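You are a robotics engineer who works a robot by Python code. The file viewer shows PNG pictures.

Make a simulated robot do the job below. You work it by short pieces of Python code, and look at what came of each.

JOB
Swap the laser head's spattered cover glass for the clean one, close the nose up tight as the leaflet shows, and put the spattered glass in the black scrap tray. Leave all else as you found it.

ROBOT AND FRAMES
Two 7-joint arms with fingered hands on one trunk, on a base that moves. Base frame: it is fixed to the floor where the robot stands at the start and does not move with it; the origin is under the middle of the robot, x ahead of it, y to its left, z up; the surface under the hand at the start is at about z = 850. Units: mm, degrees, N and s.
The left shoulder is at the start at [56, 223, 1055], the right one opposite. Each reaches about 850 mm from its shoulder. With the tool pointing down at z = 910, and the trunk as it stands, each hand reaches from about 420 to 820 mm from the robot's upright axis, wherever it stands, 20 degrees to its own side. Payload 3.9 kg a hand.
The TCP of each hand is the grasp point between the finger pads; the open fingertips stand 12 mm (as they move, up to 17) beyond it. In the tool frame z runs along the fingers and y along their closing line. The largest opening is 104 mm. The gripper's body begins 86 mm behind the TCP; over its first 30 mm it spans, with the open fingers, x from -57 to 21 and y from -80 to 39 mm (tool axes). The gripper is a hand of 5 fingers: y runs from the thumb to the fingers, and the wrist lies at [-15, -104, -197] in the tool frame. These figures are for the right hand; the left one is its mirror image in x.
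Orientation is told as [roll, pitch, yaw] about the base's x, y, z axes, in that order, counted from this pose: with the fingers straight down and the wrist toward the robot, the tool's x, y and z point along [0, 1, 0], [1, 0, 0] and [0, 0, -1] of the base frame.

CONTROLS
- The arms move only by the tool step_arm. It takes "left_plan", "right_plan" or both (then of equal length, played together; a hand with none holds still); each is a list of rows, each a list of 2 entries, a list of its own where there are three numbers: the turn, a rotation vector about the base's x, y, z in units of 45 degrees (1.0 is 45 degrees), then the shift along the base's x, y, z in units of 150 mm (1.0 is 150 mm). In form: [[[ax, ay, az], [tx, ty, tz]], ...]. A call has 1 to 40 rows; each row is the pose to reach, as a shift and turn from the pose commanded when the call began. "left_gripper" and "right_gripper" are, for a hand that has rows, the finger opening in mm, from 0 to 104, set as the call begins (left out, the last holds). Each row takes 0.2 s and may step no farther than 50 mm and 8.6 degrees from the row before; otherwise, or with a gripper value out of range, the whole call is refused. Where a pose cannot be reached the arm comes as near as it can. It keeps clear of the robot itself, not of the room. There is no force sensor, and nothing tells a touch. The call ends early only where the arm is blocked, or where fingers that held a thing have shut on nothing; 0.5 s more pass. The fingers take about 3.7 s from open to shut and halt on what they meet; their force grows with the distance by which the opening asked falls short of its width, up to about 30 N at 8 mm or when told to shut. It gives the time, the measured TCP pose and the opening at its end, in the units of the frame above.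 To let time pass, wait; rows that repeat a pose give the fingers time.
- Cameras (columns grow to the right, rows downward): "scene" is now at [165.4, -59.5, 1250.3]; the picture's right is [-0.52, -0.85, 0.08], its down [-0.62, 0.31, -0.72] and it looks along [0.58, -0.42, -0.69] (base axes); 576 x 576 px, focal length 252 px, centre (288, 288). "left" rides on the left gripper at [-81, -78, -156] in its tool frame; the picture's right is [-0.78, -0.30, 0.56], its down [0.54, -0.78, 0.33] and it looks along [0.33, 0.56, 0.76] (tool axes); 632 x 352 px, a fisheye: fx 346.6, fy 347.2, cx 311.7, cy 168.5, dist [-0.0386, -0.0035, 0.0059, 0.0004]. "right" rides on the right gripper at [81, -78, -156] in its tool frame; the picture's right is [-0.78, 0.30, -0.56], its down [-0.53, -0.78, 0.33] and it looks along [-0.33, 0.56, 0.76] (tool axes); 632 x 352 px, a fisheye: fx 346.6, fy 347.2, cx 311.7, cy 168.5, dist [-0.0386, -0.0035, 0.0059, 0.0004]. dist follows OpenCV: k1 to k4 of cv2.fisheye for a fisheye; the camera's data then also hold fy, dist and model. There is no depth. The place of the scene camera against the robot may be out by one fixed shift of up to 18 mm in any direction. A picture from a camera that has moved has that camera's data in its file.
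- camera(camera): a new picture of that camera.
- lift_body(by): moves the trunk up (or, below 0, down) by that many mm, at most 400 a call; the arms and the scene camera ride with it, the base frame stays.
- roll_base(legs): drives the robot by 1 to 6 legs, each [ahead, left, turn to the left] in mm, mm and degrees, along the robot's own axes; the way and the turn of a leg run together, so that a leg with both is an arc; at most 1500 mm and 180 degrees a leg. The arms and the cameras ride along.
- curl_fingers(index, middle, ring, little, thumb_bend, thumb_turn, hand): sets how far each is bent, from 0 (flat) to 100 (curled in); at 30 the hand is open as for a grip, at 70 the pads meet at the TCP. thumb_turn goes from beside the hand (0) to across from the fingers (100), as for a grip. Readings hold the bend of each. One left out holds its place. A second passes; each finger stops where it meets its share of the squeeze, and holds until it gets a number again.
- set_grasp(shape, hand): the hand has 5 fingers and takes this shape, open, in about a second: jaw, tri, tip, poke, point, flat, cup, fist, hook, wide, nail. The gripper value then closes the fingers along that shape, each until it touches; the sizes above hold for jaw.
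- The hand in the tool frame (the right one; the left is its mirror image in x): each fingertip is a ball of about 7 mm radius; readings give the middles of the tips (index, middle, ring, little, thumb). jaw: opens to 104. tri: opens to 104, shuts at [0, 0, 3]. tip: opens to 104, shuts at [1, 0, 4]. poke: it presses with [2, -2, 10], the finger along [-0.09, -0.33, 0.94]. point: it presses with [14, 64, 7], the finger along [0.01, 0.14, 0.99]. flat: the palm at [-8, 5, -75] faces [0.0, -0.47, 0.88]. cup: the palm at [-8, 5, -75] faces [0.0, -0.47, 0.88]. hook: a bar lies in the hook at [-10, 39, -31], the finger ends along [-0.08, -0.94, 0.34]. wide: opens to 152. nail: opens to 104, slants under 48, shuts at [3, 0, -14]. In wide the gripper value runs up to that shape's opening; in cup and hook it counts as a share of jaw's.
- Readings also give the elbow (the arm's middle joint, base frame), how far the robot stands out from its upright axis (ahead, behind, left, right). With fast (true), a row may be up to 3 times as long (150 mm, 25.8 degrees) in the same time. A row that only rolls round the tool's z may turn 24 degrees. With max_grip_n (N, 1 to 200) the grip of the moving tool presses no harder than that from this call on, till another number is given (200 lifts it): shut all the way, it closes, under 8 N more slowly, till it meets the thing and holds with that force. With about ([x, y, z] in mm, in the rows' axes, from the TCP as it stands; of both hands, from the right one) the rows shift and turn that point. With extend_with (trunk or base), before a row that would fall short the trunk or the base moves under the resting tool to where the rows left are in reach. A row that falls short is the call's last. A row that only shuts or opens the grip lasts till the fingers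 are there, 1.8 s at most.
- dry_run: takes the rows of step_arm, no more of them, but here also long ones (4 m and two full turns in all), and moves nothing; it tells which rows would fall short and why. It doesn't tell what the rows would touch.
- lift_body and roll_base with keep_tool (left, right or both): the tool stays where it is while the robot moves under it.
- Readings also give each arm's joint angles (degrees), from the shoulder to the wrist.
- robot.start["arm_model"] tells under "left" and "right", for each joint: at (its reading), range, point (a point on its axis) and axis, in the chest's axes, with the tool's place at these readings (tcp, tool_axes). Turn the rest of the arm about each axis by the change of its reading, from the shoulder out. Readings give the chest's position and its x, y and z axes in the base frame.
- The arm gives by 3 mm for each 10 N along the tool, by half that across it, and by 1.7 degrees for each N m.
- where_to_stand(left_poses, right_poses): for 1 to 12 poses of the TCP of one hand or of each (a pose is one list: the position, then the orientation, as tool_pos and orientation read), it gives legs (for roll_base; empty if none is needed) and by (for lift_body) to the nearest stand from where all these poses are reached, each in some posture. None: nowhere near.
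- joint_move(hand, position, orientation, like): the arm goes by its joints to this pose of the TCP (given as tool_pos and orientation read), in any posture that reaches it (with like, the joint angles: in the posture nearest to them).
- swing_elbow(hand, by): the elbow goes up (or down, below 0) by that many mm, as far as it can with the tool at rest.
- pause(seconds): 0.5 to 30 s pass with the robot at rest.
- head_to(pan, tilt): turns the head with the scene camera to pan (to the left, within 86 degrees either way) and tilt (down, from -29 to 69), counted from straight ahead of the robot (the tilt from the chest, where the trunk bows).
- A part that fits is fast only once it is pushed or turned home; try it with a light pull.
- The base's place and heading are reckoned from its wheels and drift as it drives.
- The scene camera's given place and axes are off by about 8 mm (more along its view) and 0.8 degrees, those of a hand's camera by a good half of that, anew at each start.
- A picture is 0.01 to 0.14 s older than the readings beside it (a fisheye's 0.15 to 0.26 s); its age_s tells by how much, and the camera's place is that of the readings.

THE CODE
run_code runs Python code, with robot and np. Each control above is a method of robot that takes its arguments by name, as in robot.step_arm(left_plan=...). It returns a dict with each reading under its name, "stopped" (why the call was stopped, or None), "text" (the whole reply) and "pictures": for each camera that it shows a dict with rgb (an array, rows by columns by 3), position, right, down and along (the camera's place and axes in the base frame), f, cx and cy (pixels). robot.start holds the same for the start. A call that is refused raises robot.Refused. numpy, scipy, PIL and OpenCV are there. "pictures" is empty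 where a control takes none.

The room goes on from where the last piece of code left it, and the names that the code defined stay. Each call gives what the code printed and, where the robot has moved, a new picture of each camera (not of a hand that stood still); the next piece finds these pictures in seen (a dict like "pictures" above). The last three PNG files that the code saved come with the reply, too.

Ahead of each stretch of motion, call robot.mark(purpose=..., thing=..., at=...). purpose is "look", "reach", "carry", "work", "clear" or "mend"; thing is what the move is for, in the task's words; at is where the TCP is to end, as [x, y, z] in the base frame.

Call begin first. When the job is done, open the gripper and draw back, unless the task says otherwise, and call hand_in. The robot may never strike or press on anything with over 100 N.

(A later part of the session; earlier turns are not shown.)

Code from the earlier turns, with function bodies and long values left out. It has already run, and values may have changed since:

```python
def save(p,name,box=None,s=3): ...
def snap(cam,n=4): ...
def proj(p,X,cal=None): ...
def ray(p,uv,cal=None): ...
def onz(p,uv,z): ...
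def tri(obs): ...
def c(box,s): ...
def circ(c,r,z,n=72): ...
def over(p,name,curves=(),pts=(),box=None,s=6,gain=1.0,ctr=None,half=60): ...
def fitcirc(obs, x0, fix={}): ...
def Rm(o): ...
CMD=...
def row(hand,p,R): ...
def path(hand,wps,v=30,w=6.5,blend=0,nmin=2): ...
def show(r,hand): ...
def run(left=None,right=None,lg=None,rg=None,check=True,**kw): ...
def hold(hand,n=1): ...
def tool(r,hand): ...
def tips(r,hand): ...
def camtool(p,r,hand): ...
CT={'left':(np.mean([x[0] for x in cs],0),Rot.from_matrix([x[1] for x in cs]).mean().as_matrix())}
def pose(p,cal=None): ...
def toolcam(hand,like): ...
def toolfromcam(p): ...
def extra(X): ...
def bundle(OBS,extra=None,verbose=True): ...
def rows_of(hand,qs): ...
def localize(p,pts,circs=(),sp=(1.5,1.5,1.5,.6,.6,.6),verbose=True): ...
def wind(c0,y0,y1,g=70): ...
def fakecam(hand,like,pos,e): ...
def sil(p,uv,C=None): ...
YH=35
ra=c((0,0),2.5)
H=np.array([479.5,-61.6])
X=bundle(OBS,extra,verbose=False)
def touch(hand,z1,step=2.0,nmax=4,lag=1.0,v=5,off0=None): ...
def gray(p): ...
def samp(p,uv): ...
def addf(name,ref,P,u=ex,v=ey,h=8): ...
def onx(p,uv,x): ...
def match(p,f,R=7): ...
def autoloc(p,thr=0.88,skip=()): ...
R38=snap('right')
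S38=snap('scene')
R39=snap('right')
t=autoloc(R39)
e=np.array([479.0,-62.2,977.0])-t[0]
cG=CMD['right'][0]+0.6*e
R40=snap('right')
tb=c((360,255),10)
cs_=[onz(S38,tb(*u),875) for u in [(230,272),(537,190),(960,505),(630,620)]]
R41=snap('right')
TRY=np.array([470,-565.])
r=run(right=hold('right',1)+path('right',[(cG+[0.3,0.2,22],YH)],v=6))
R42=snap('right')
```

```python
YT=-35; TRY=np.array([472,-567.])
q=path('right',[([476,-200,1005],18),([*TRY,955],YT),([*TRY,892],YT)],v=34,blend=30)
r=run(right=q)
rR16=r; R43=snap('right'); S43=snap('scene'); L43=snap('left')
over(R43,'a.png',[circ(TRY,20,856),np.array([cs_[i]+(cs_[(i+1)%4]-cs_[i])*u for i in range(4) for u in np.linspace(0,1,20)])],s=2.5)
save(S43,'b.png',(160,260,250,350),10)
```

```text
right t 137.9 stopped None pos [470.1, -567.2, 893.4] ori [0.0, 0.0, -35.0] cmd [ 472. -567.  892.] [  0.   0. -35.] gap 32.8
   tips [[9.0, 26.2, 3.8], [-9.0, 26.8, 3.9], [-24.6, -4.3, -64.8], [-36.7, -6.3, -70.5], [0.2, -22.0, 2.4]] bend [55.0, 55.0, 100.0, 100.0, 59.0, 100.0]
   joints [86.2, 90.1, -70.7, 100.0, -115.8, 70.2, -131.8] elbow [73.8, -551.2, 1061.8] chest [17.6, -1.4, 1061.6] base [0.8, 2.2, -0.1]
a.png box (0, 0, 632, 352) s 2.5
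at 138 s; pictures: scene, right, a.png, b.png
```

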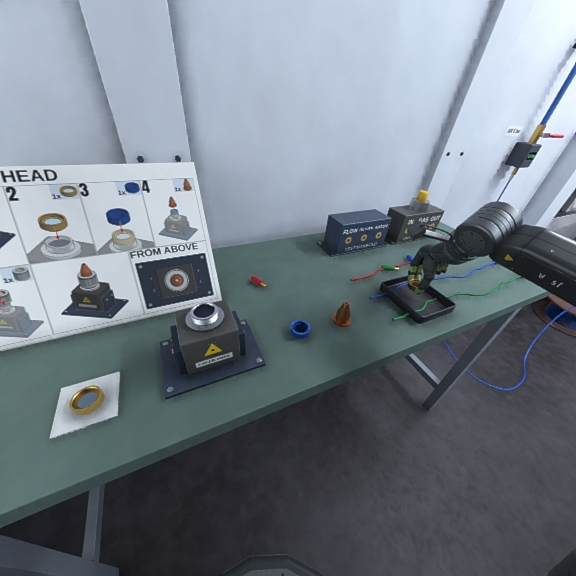

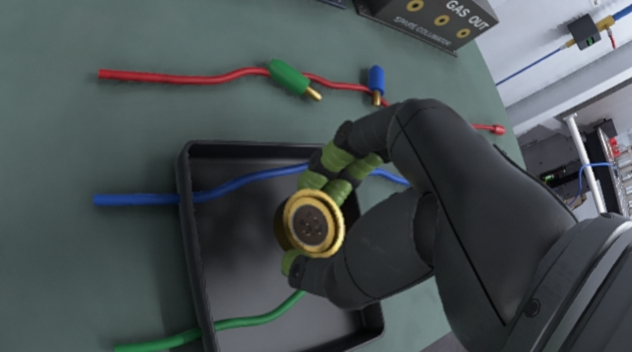

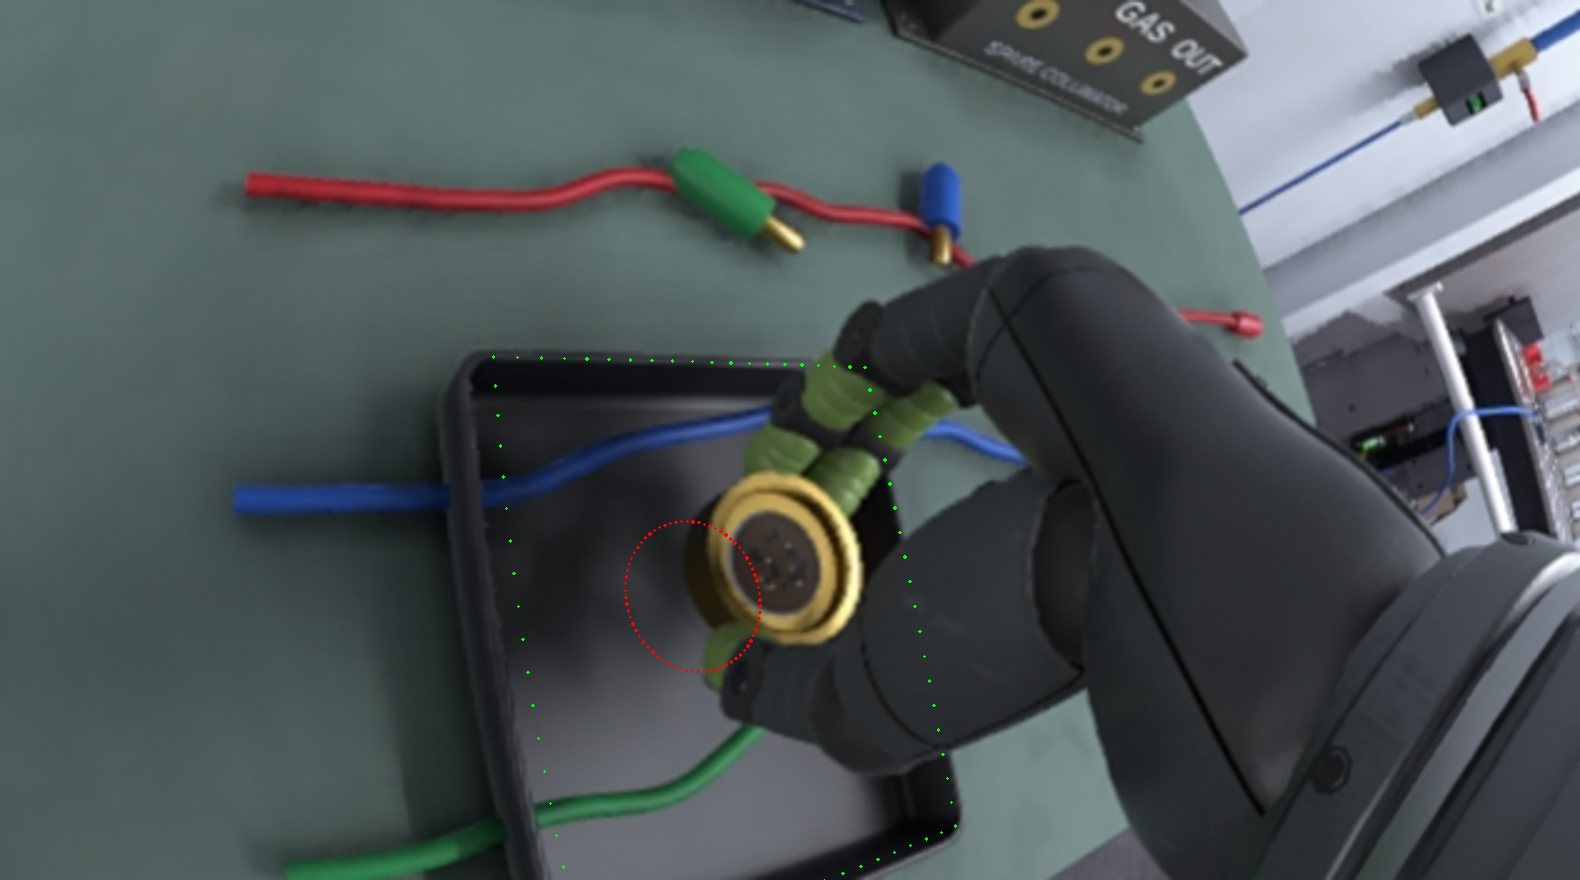

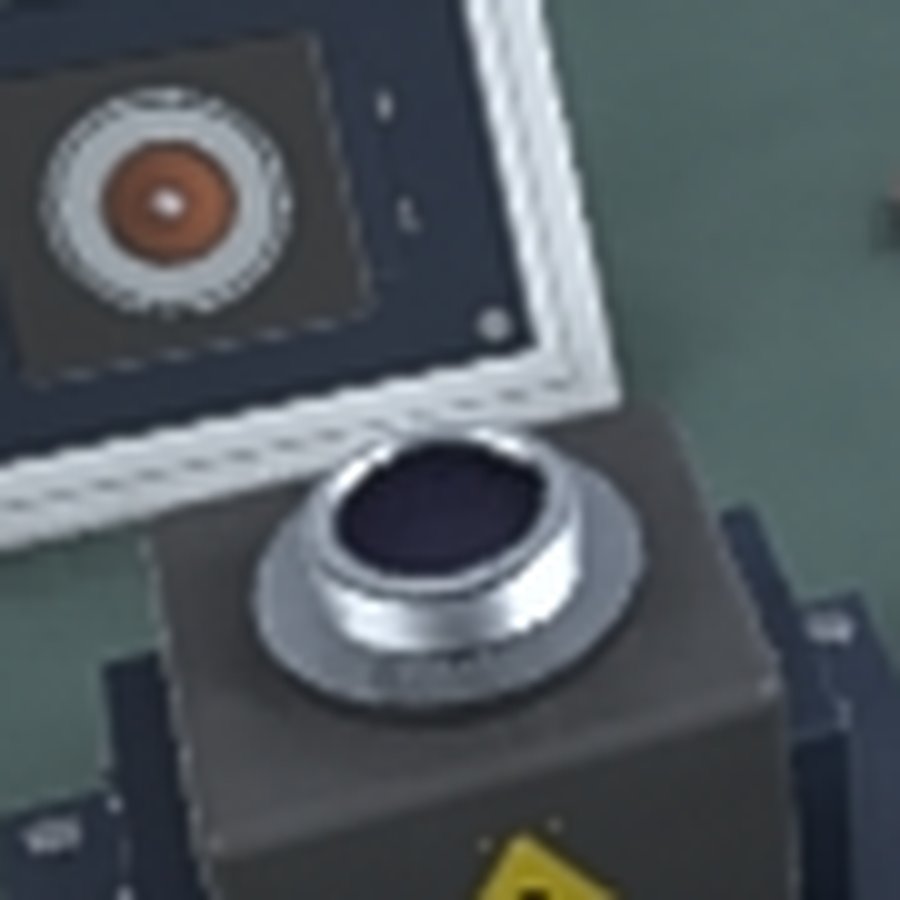

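```python
r=touch('right',865.0,nmax=2,v=8,off0=1.2)
rR17=r; R44=snap('right')
save(R44,'a.png',(190,120,400,330),5); save(R43,'b.png',(190,120,400,330),5)
```

```text
right t 139.4 stopped None pos [471.9, -565.8, 867.1] ori [0.1, -0.2, -34.8] cmd [ 472. -567.  865.] [  0.   0. -35.] gap 32.8
   tips [[9.6, 25.2, 4.0], [-9.0, 26.8, 3.9], [-24.6, -4.3, -64.8], [-36.7, -6.3, -70.5], [0.2, -22.0, 2.4]] bend [55.0, 55.0, 100.0, 100.0, 59.0, 100.0]
   joints [83.4, 90.3, -72.6, 100.2, -117.4, 66.0, -129.4] elbow [75.1, -550.9, 1057.6] chest [17.7, -1.1, 1061.8] base [0.8, 2.2, -0.1]
lag 0.9
right t 139.8 stopped None pos [472.1, -565.9, 866.8] ori [0.1, -0.3, -34.8] cmd [ 472. -567.  863.] [  0.   0. -35.] gap 32.5
   tips [[9.6, 25.2, 4.0], [-8.9, 26.0, 3.3], [-24.6, -4.3, -64.8], [-36.7, -6.3, -70.5], [0.2, -22.0, 2.4]] bend [56.0, 55.0, 100.0, 100.0, 59.0, 100.0]
   joints [83.3, 90.3, -72.6, 100.2, -117.5, 65.8, -129.4] elbow [75.1, -550.9, 1057.6] chest [17.5, -1.0, 1061.8] base [0.8, 2.2, -0.1]
lag 2.6
at 140 s; pictures: scene, right, a.png, b.png
```

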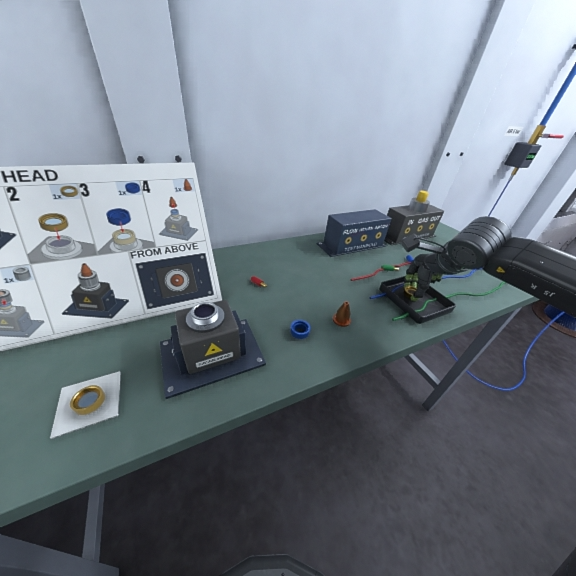

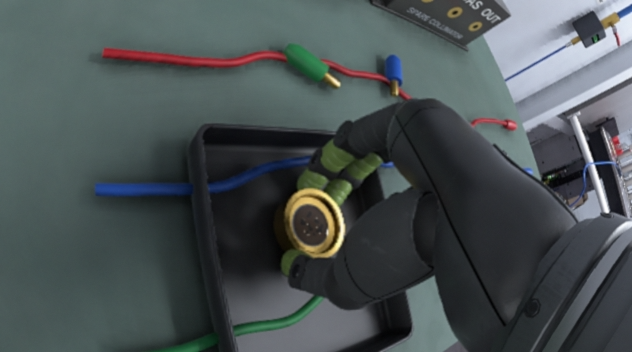

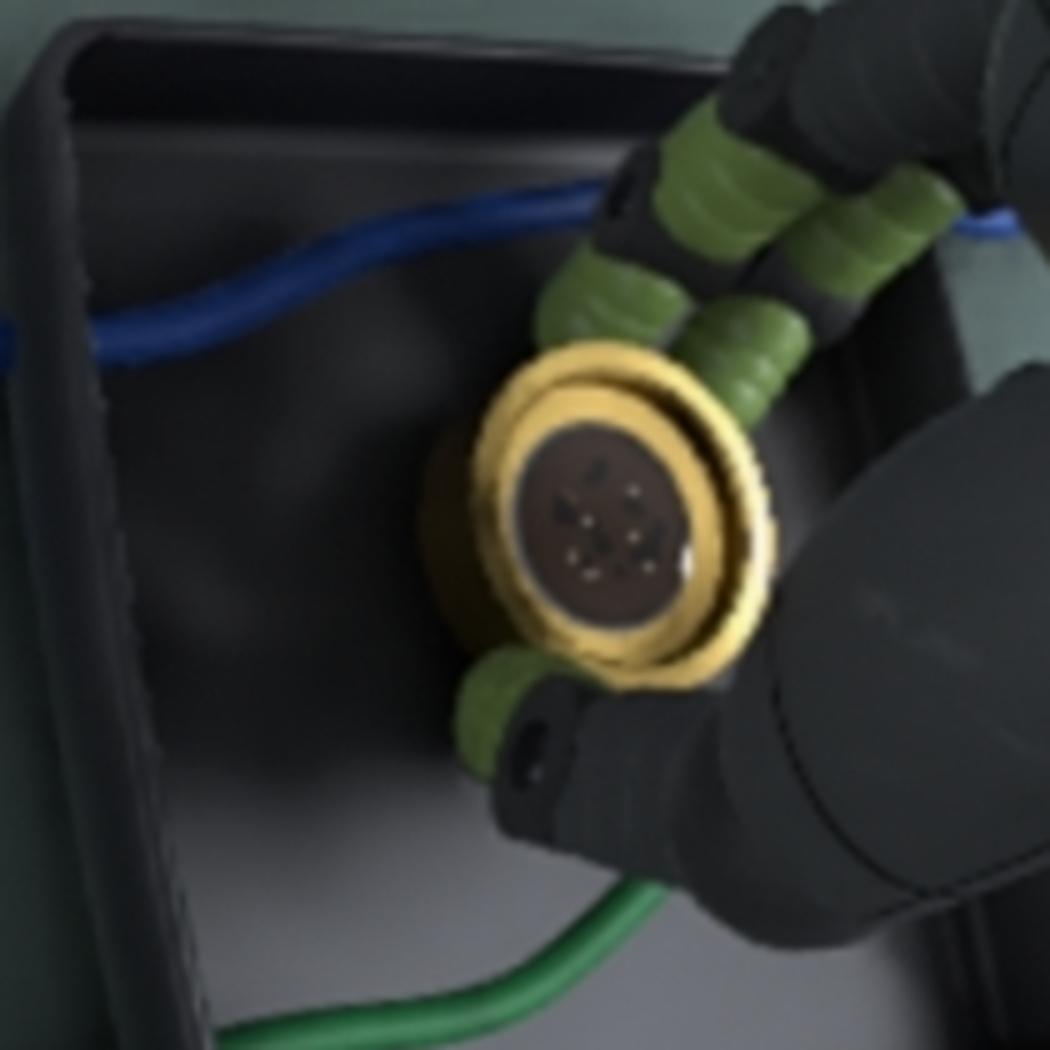

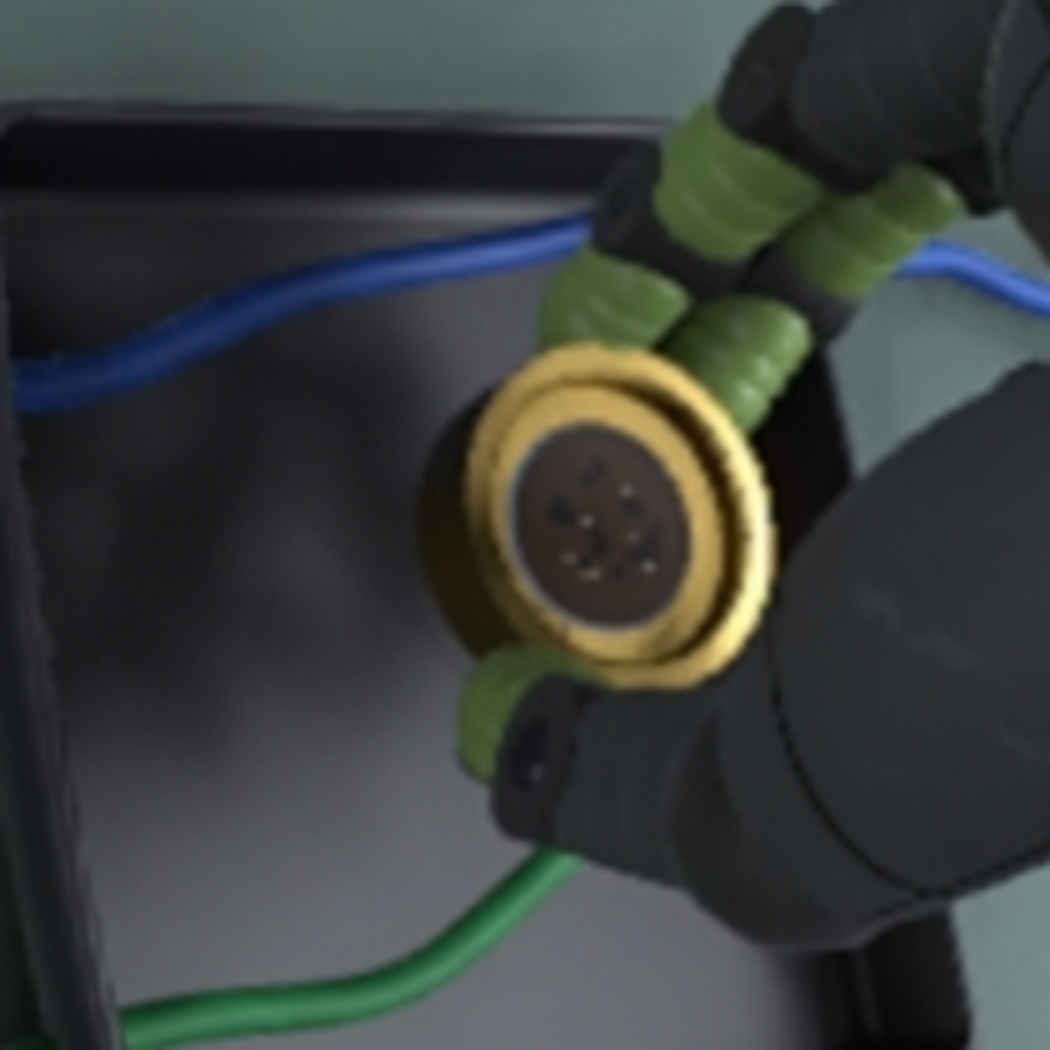

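```python
robot.mark(purpose="clear",thing="spattered cover glass",at=[*TRY,950])
r=run(right=[np.r_[TRY,865.6,0,0,YT]]*2,rg=56)
GL=X['glassc'][:2].copy(); YG=48; print(GL)
robot.mark(purpose="reach",thing="clean cover glass",at=[*GL,867])
gc=GL+[-0.5,-2.5]
q=path('right',[([*TRY,960],YT),([472,-200,1015],15),([464,30,1008],42),([*gc,955],YG),([*gc,893],YG)],v=36,blend=28)
print(len(q))
r=run(right=q)
rR18=r; R45=snap('right'); S45=snap('scene'); L45=snap('left'); autoloc(R45,thr=0.8)
over(R45,'a.png',[circ(GL,20,871)],pts=list(X.values()),s=2.5)
over(R45,'b.png',[circ(GL,20,871)],pts=list(X.values()),box=(190,120,400,330),s=6)
```

```text
right t 140.6 stopped None pos [471.1, -568.2, 866.8] ori [0.0, 0.1, -35.0] cmd [ 472.  -567.   865.6] [  0.   0. -35.] gap 41.1
   tips [[9.1, 29.3, 4.6], [-8.9, 31.0, 4.2], [-25.0, -4.3, -64.6], [-37.1, -7.0, -70.1], [-0.7, -25.9, 3.1]] bend [53.0, 52.0, 100.0, 100.0, 56.0, 100.0]
   joints [83.3, 90.3, -72.5, 100.2, -117.4, 66.1, -129.5] elbow [72.4, -553.6, 1058.4] chest [18.3, -1.7, 1061.5] base [0.8, 2.2, -0.1]
[455.16 124.41]
27
right t 147.2 stopped None pos [452.3, 124.1, 894.6] ori [0.0, 0.0, 48.0] cmd [454.66 121.91 893.  ] [ 0.  0. 48.] gap 56.0
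   tips [[8.7, 35.0, 3.9], [-7.7, 35.1, 4.0], [-25.0, -7.1, -54.8], [-35.5, -7.9, -62.2], [-0.1, -35.9, 2.7]] bend [48.0, 48.0, 95.0, 96.0, 49.0, 100.0]
   joints [94.2, 10.3, -78.0, 102.8, -118.0, 74.8, -135.5] elbow [381.6, -262.0, 1030.3] chest [19.5, 0.9, 1062.1] base [0.8, 2.2, -0.1]
loc [451.55 123.6  903.42] [-1.61 -1.32 47.36] {'wNR': 2.2, 'wFR': 1.6, 'wNL': 2.0, 'wFL': 1.4}
a.png box (0, 0, 632, 352) s 2.5
b.png box (190, 120, 400, 330) s 6
at 147 s; pictures: scene, right, a.png, b.png
```

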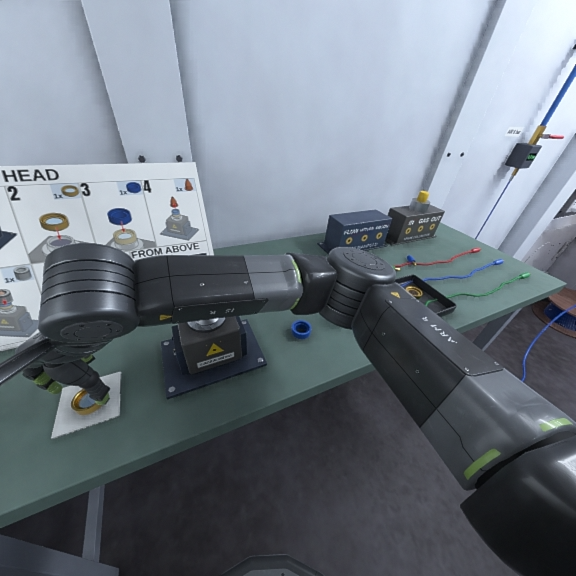

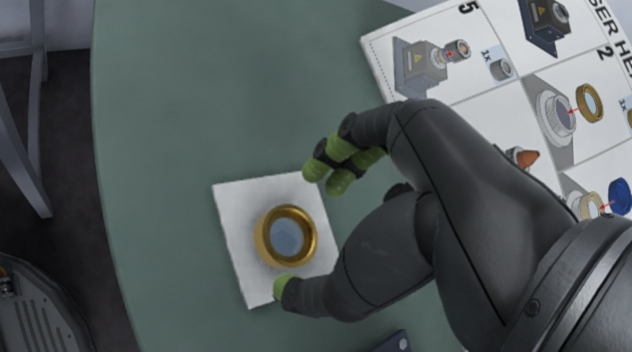

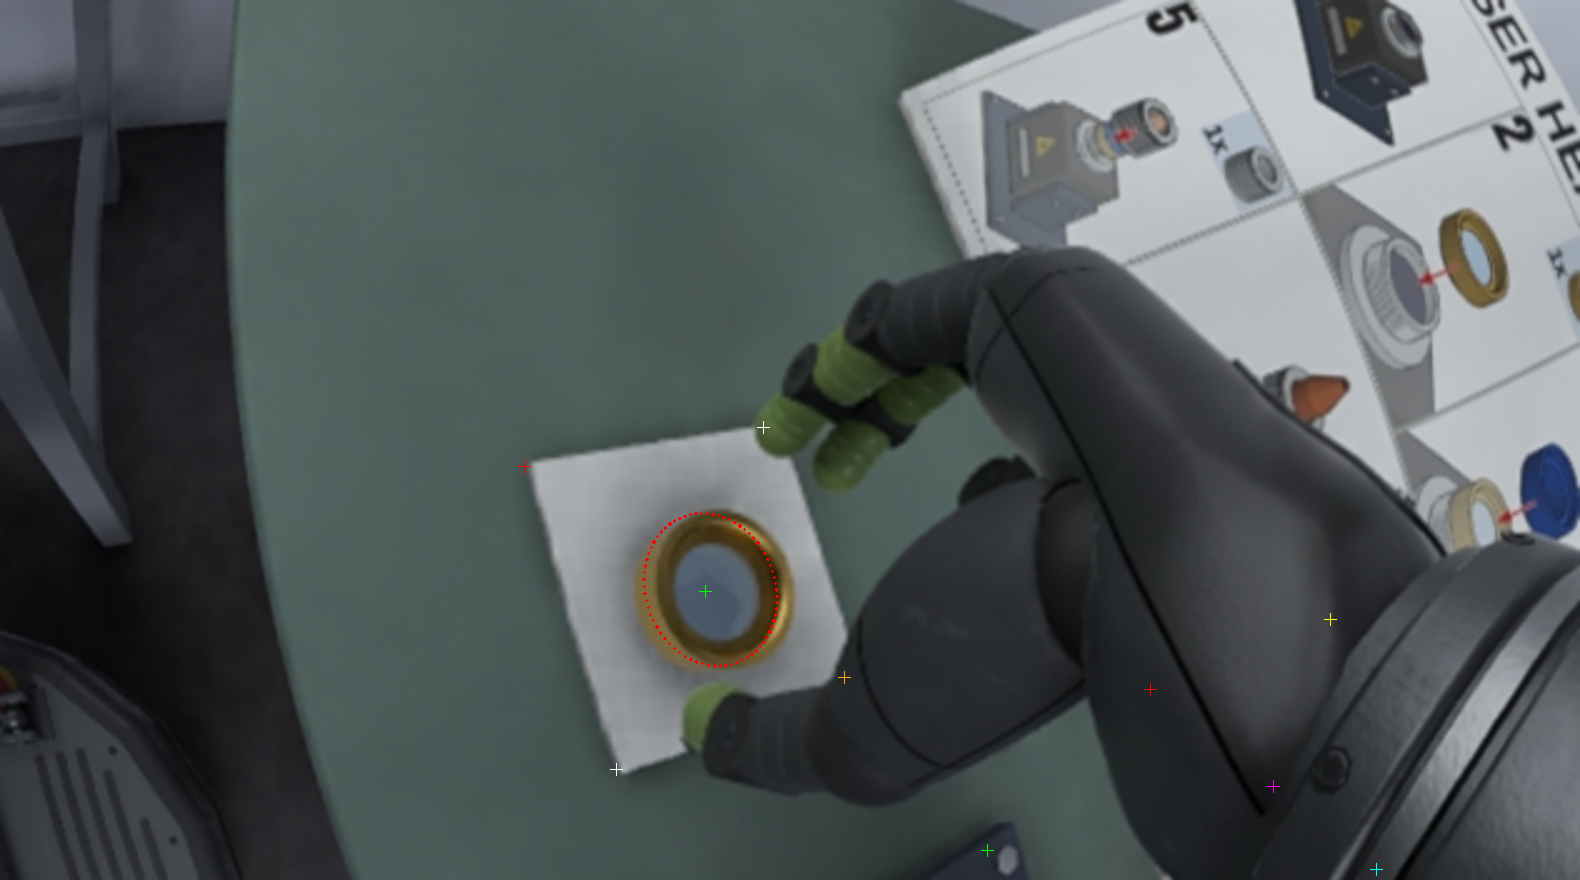

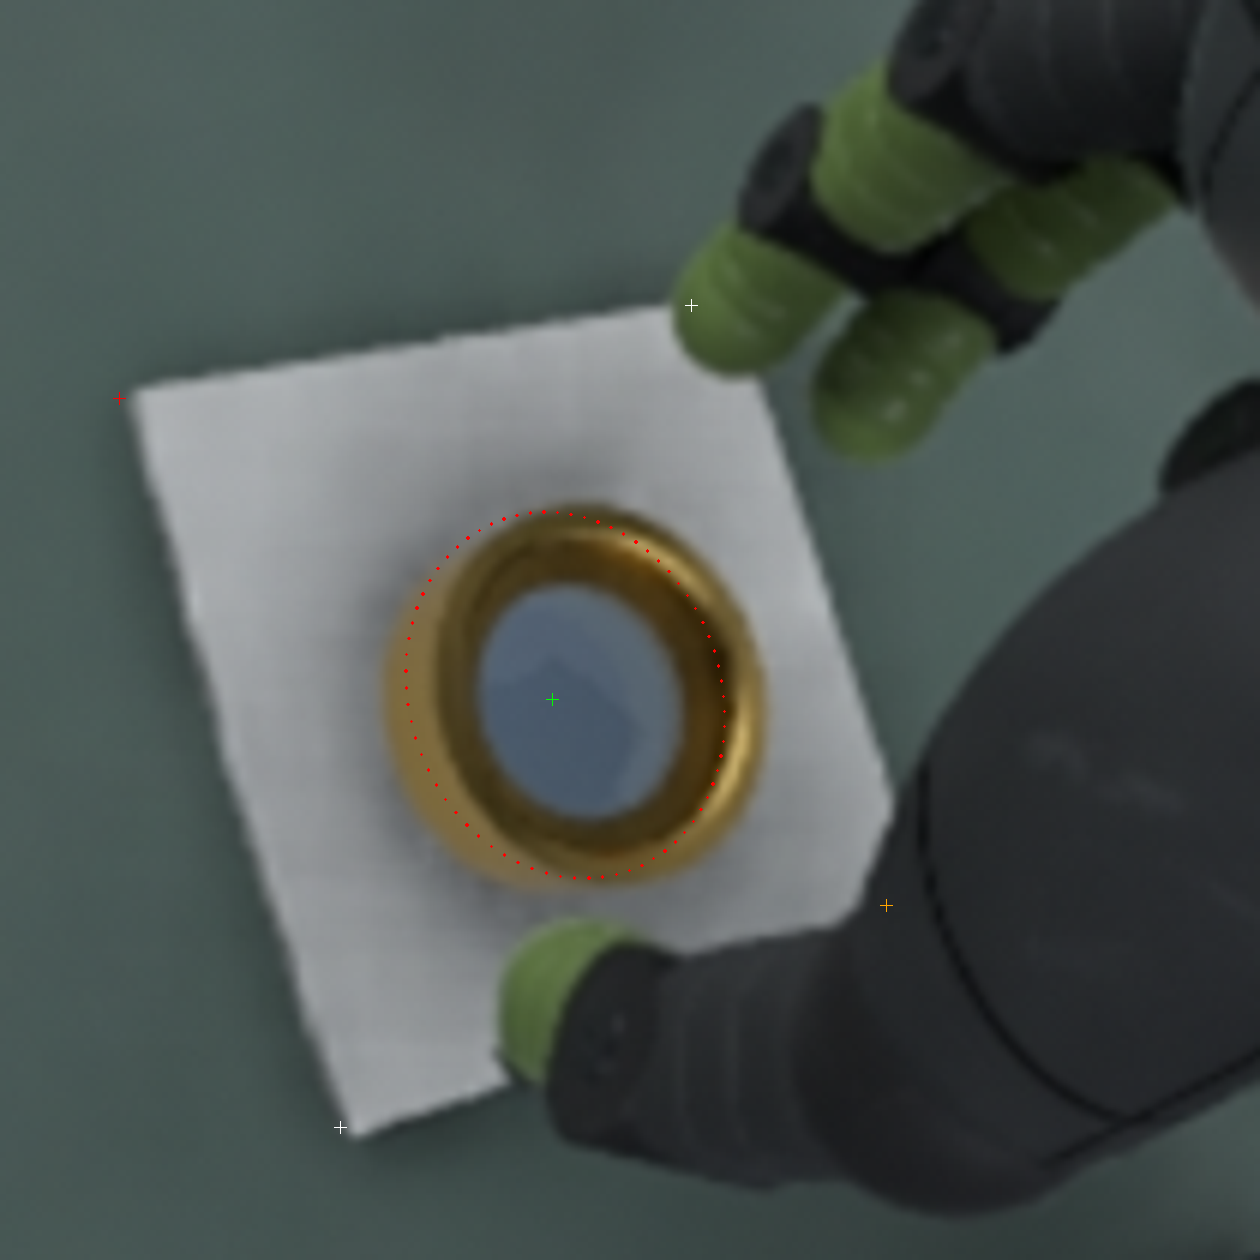

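```python
hb=c((190,120),6)
localize(R45,[(X['wNL'],hb(129,390)),(X['wNR'],hb(354,1139)),(X['glassc'],hb(580,699)),(X['scrFL'],ra(1008,860))],sp=(2,2,2,.3,.3,.3))
print(toolfromcam(R45))
rim=[hb(580,502),hb(700,560),hb(768,715),hb(720,845),hb(620,885),hb(437,670),hb(475,800),hb(475,550)]
print(fitcirc([(R45,rim)],[455,124,871,20],{3:20}),fitcirc([(R45,rim)],[455,124,871,20],{2:870.5}))
gl=[hb(565,581),hb(478,690),hb(595,818),hb(683,715),hb(505,610),hb(650,625),hb(660,788),hb(510,775)]
gl38=[hb(580,566),hb(490,675),hb(608,807),hb(700,700)]
print(fitcirc([(R38,gl38)],[479,-61,974,13],{2:974.3}),fitcirc([(R45,gl)],[455,124,866.5,13],{2:866.5}),X['glassc'])
```

```text
d [ 0.47 -0.32  0.93  0.07  0.09  0.12] res [ 1.2 -0.7 -0.3  0.5 -1.1  0.7  0.3 -0.5]
(array([454.68, 124.46, 895.8 ]), array([ 0.  , -0.08, 47.91]))
(array([455.97, 124.21, 871.77,  20.  ]), array([ 0.3, -0.5, -0. ,  0.2,  0.1, -0.3, -0.2,  0.3])) (array([456.79, 124.25, 870.5 ,  20.14]), array([ 0.3, -0.5, -0. ,  0.2,  0.1, -0.3, -0.2,  0.3]))
(array([478.86, -61.56, 974.3 ,  12.61]), array([ 0.1, -0.1,  0.1, -0.1])) (array([456.07, 124.37, 866.5 ,  12.58]), array([ 0.2, -0.1,  0.1, -0.2,  0.1, -0.2,  0.2, -0.1])) [455.16 124.41 866.82]
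at 147 s; pictures: none, as the robot has not moved
```

```python
cC=np.array([455.5,121.6,867.6])
r=run(right=path('right',[(cC,YG)],v=10),rg=52)
R46=snap('right')
save(R46,'a.png',(190,120,400,330),6); save(R39,'b.png',(190,120,400,330),6)
```

```text
right t 148.5 stopped None pos [454.7, 121.9, 868.0] ori [0.0, -0.1, 48.1] cmd [455.5 121.6 867.6] [ 0.  0. 48.] gap 51.5
   tips [[8.9, 32.2, 3.5], [-8.8, 32.8, 4.0], [-25.0, -7.1, -54.8], [-35.5, -7.9, -62.2], [1.1, -34.1, 3.8]] bend [50.0, 50.0, 95.0, 96.0, 50.0, 100.0]
   joints [91.7, 11.0, -80.2, 103.2, -120.9, 72.7, -135.2] elbow [376.3, -267.2, 1019.8] chest [19.5, 0.9, 1062.1] base [0.8, 2.2, -0.1]
at 149 s; pictures: scene, right, a.png, b.png
```

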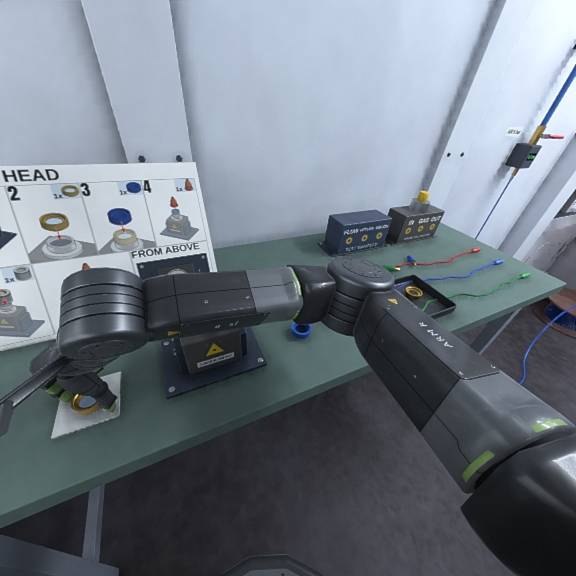

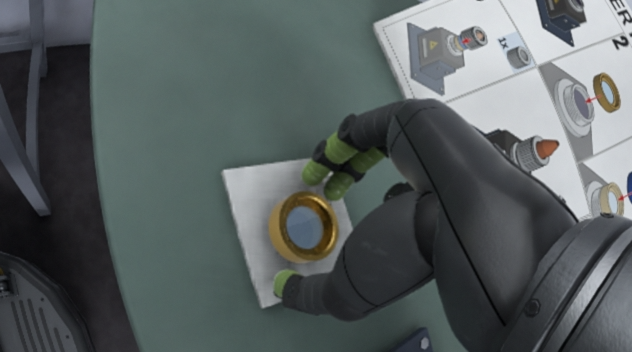

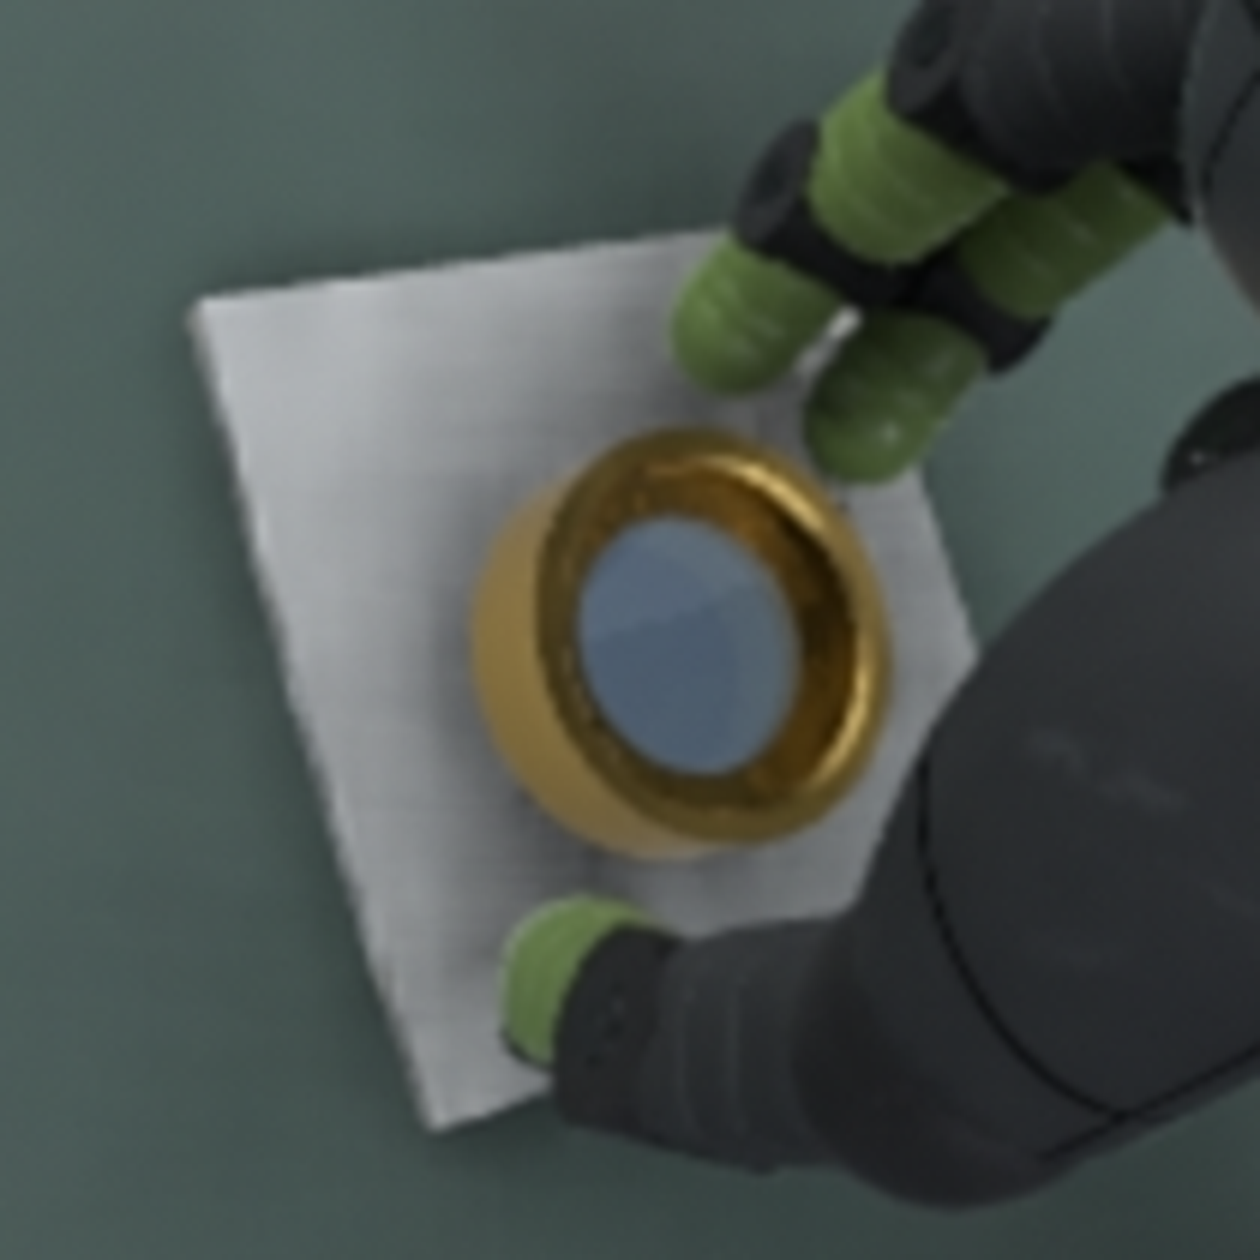

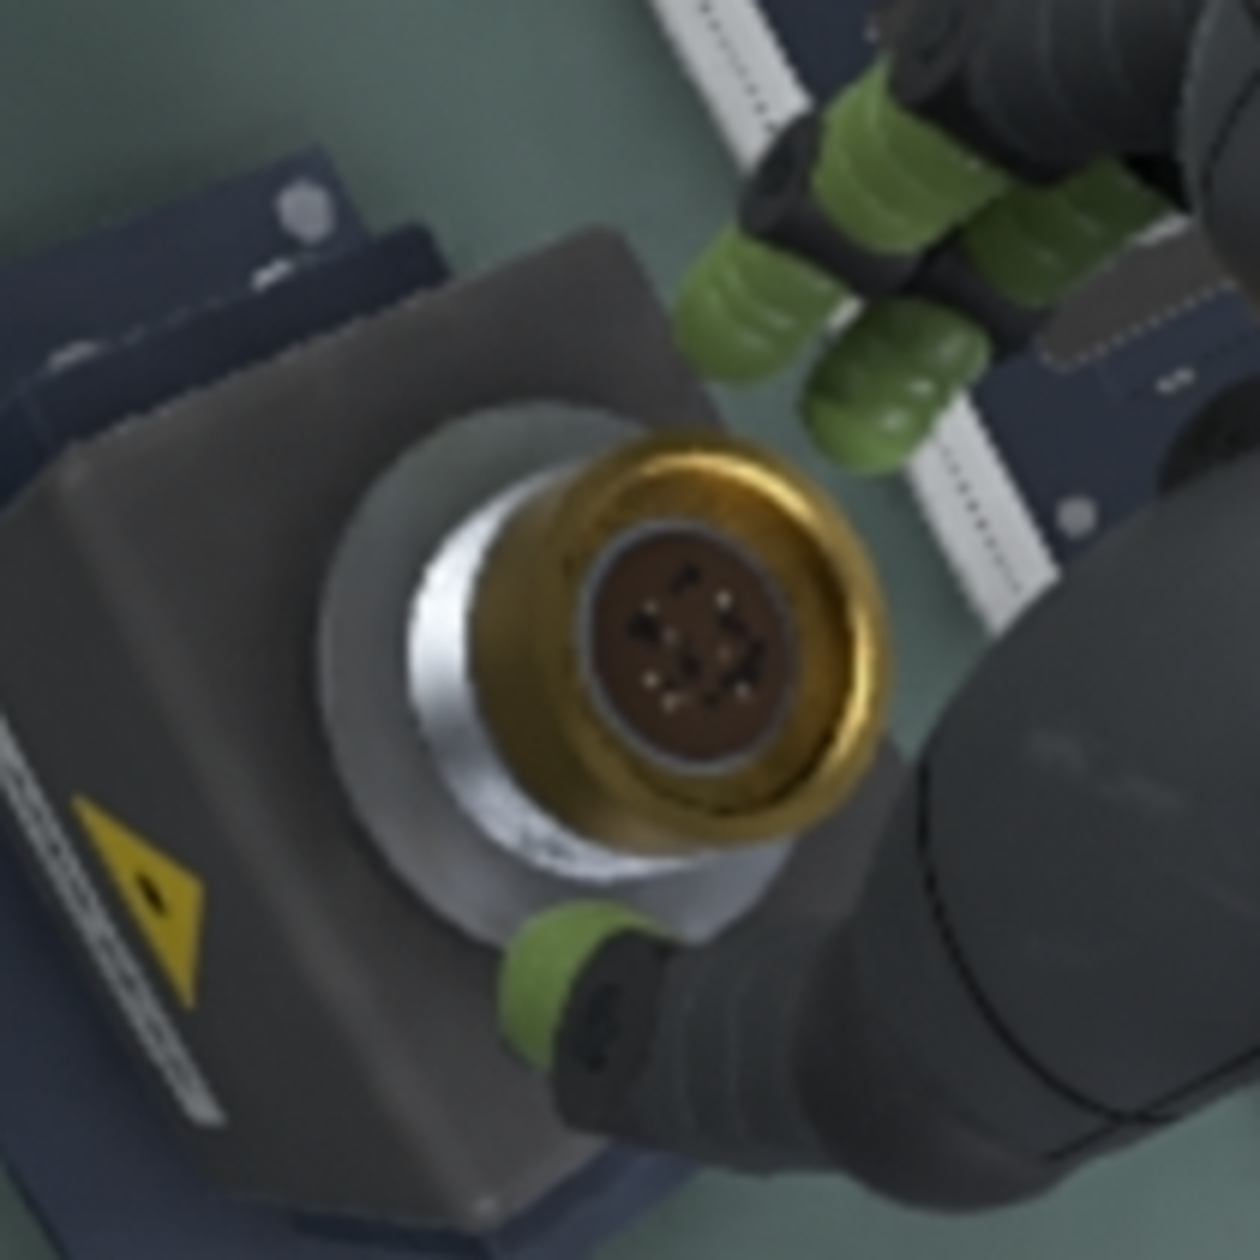

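```python
cC=cC+[-0.3,1.1,-1.0]
r=run(right=[np.r_[cC,0,0,YG]]*5,rg=0,max_grip_n=12)
rR19=r; R47=snap('right'); L47=snap('left')
save(R47,'a.png',(190,120,400,330),6)
```

```text
right t 150.0 stopped None pos [453.7, 122.7, 867.3] ori [0.0, -0.1, 48.1] cmd [455.2 122.7 866.6] [ 0.  0. 48.] gap 32.6
   tips [[9.2, 23.3, 4.4], [-9.1, 21.4, 4.3], [-26.2, -7.3, -60.0], [-36.1, -8.9, -65.6], [-0.1, -24.6, 3.1]] bend [58.0, 58.0, 98.0, 99.0, 56.0, 100.0]
   joints [91.7, 10.8, -80.3, 103.1, -121.0, 72.6, -135.0] elbow [378.0, -264.8, 1018.1] chest [19.5, 1.0, 1062.1] base [0.8, 2.2, -0.1]
at 150 s; pictures: scene, right, a.png
```

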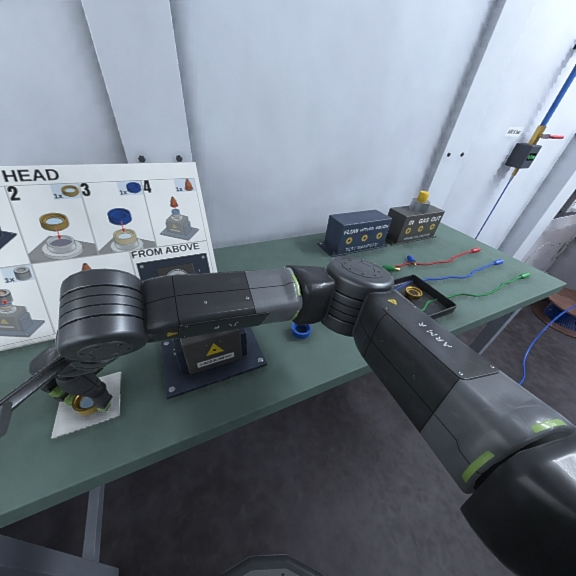

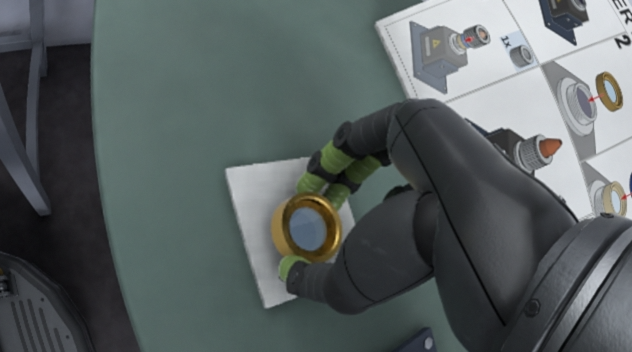

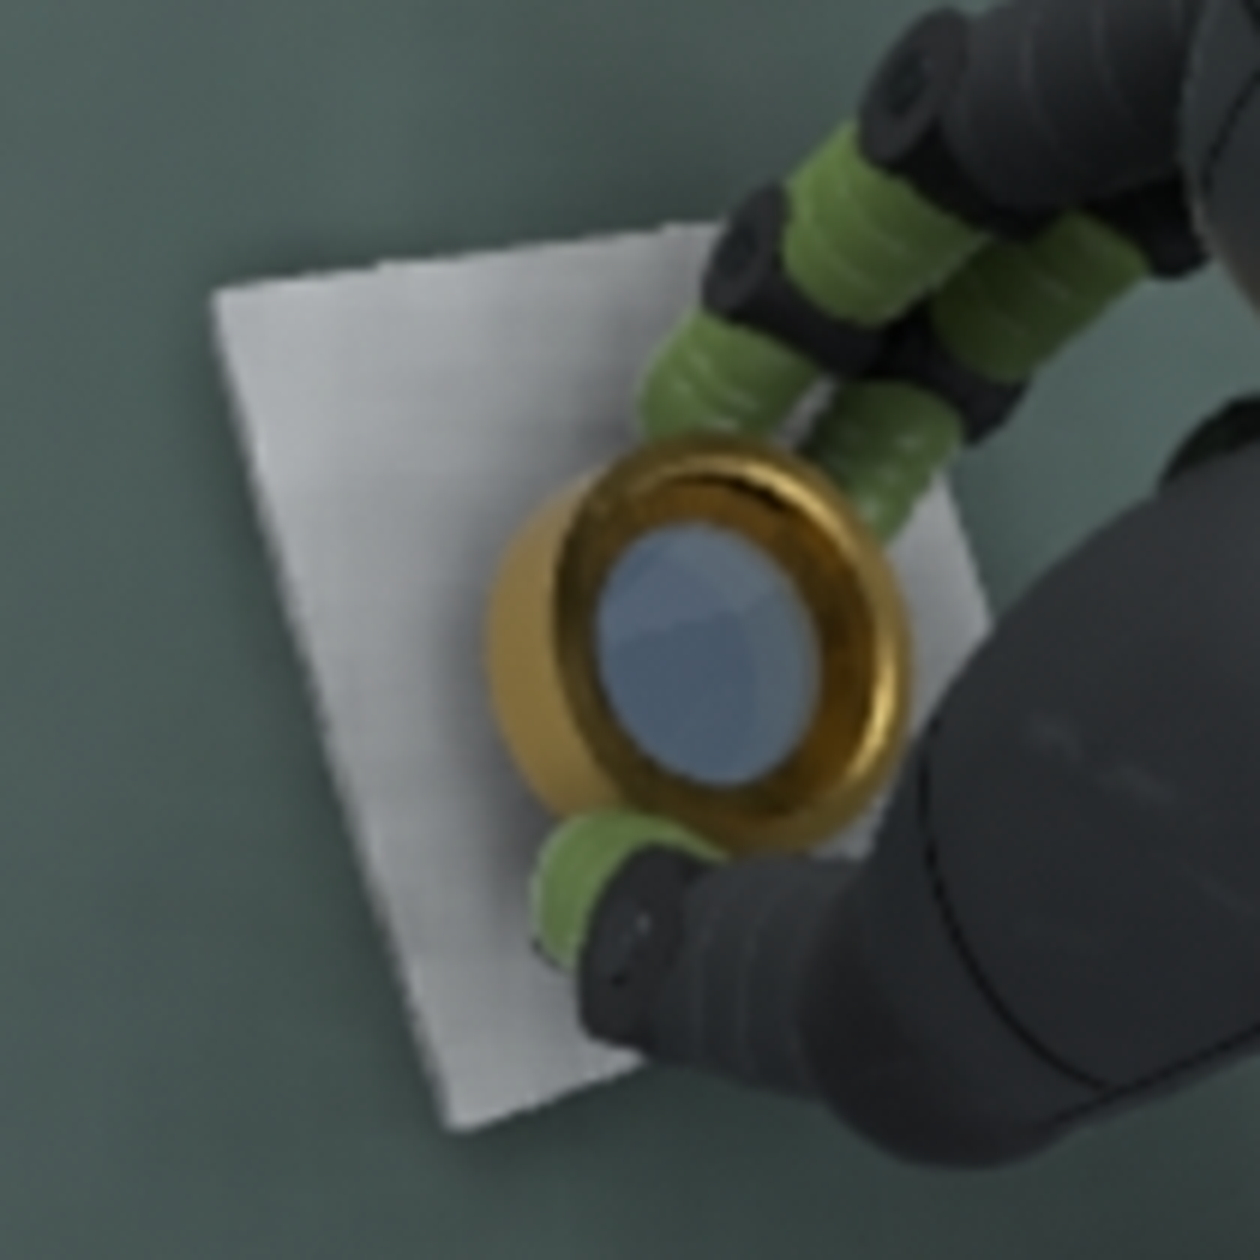

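```python
robot.mark(purpose="carry",thing="clean cover glass (into the head)",at=[*H,976.5])
hc=np.array([479.0,-63.4])
q=path('right',[([*cC[:2],960],YG),([465,40,1012],42),([*hc,1012],YH),([*hc,985],YH)],v=24,blend=18)
r=run(right=q)
rR20=r; R48=snap('right'); S48=snap('scene'); L48=snap('left'); t48=autoloc(R48)
over(R48,'a.png',[circ(H,30,954)],box=(190,120,400,330),s=6); save(S48,'b.png',(160,260,250,350),10); save(L48,'c.png',(210,0,330,100),9)
```

```text
right t 153.7 stopped None pos [478.5, -63.0, 984.7] ori [0.0, 0.0, 35.0] cmd [479.  -63.4 985. ] [ 0.  0. 35.] gap 32.2
   tips [[9.2, 23.3, 4.4], [-8.0, 22.7, 3.5], [-25.2, -4.1, -65.5], [-37.1, -5.7, -70.1], [-0.4, -24.7, 3.7]] bend [58.0, 58.0, 100.0, 100.0, 57.0, 100.0]
   joints [99.2, 37.0, -65.3, 114.4, -104.4, 84.6, -139.3] elbow [327.8, -408.9, 1065.0] chest [18.8, 0.1, 1063.2] base [0.8, 2.2, -0.1]
loc [479.41 -62.31 989.13] [ 0.09  0.08 34.94] {'scrNL': 0.1, 'scrFL': 0.1, 'wNR': 0.2, 'wFR': 0.3, 'wNL': 0.2, 'wFL': 0.1, 'lfNL': 0.1, 'lfFL': 0.1, 'boxFL': 0.2, 'boxNR': 0.1, 'boxNL': 0.4, 'label': 0.3}
a.png box (190, 120, 400, 330) s 6
at 154 s; pictures: scene, right, a.png, b.png, c.png
```

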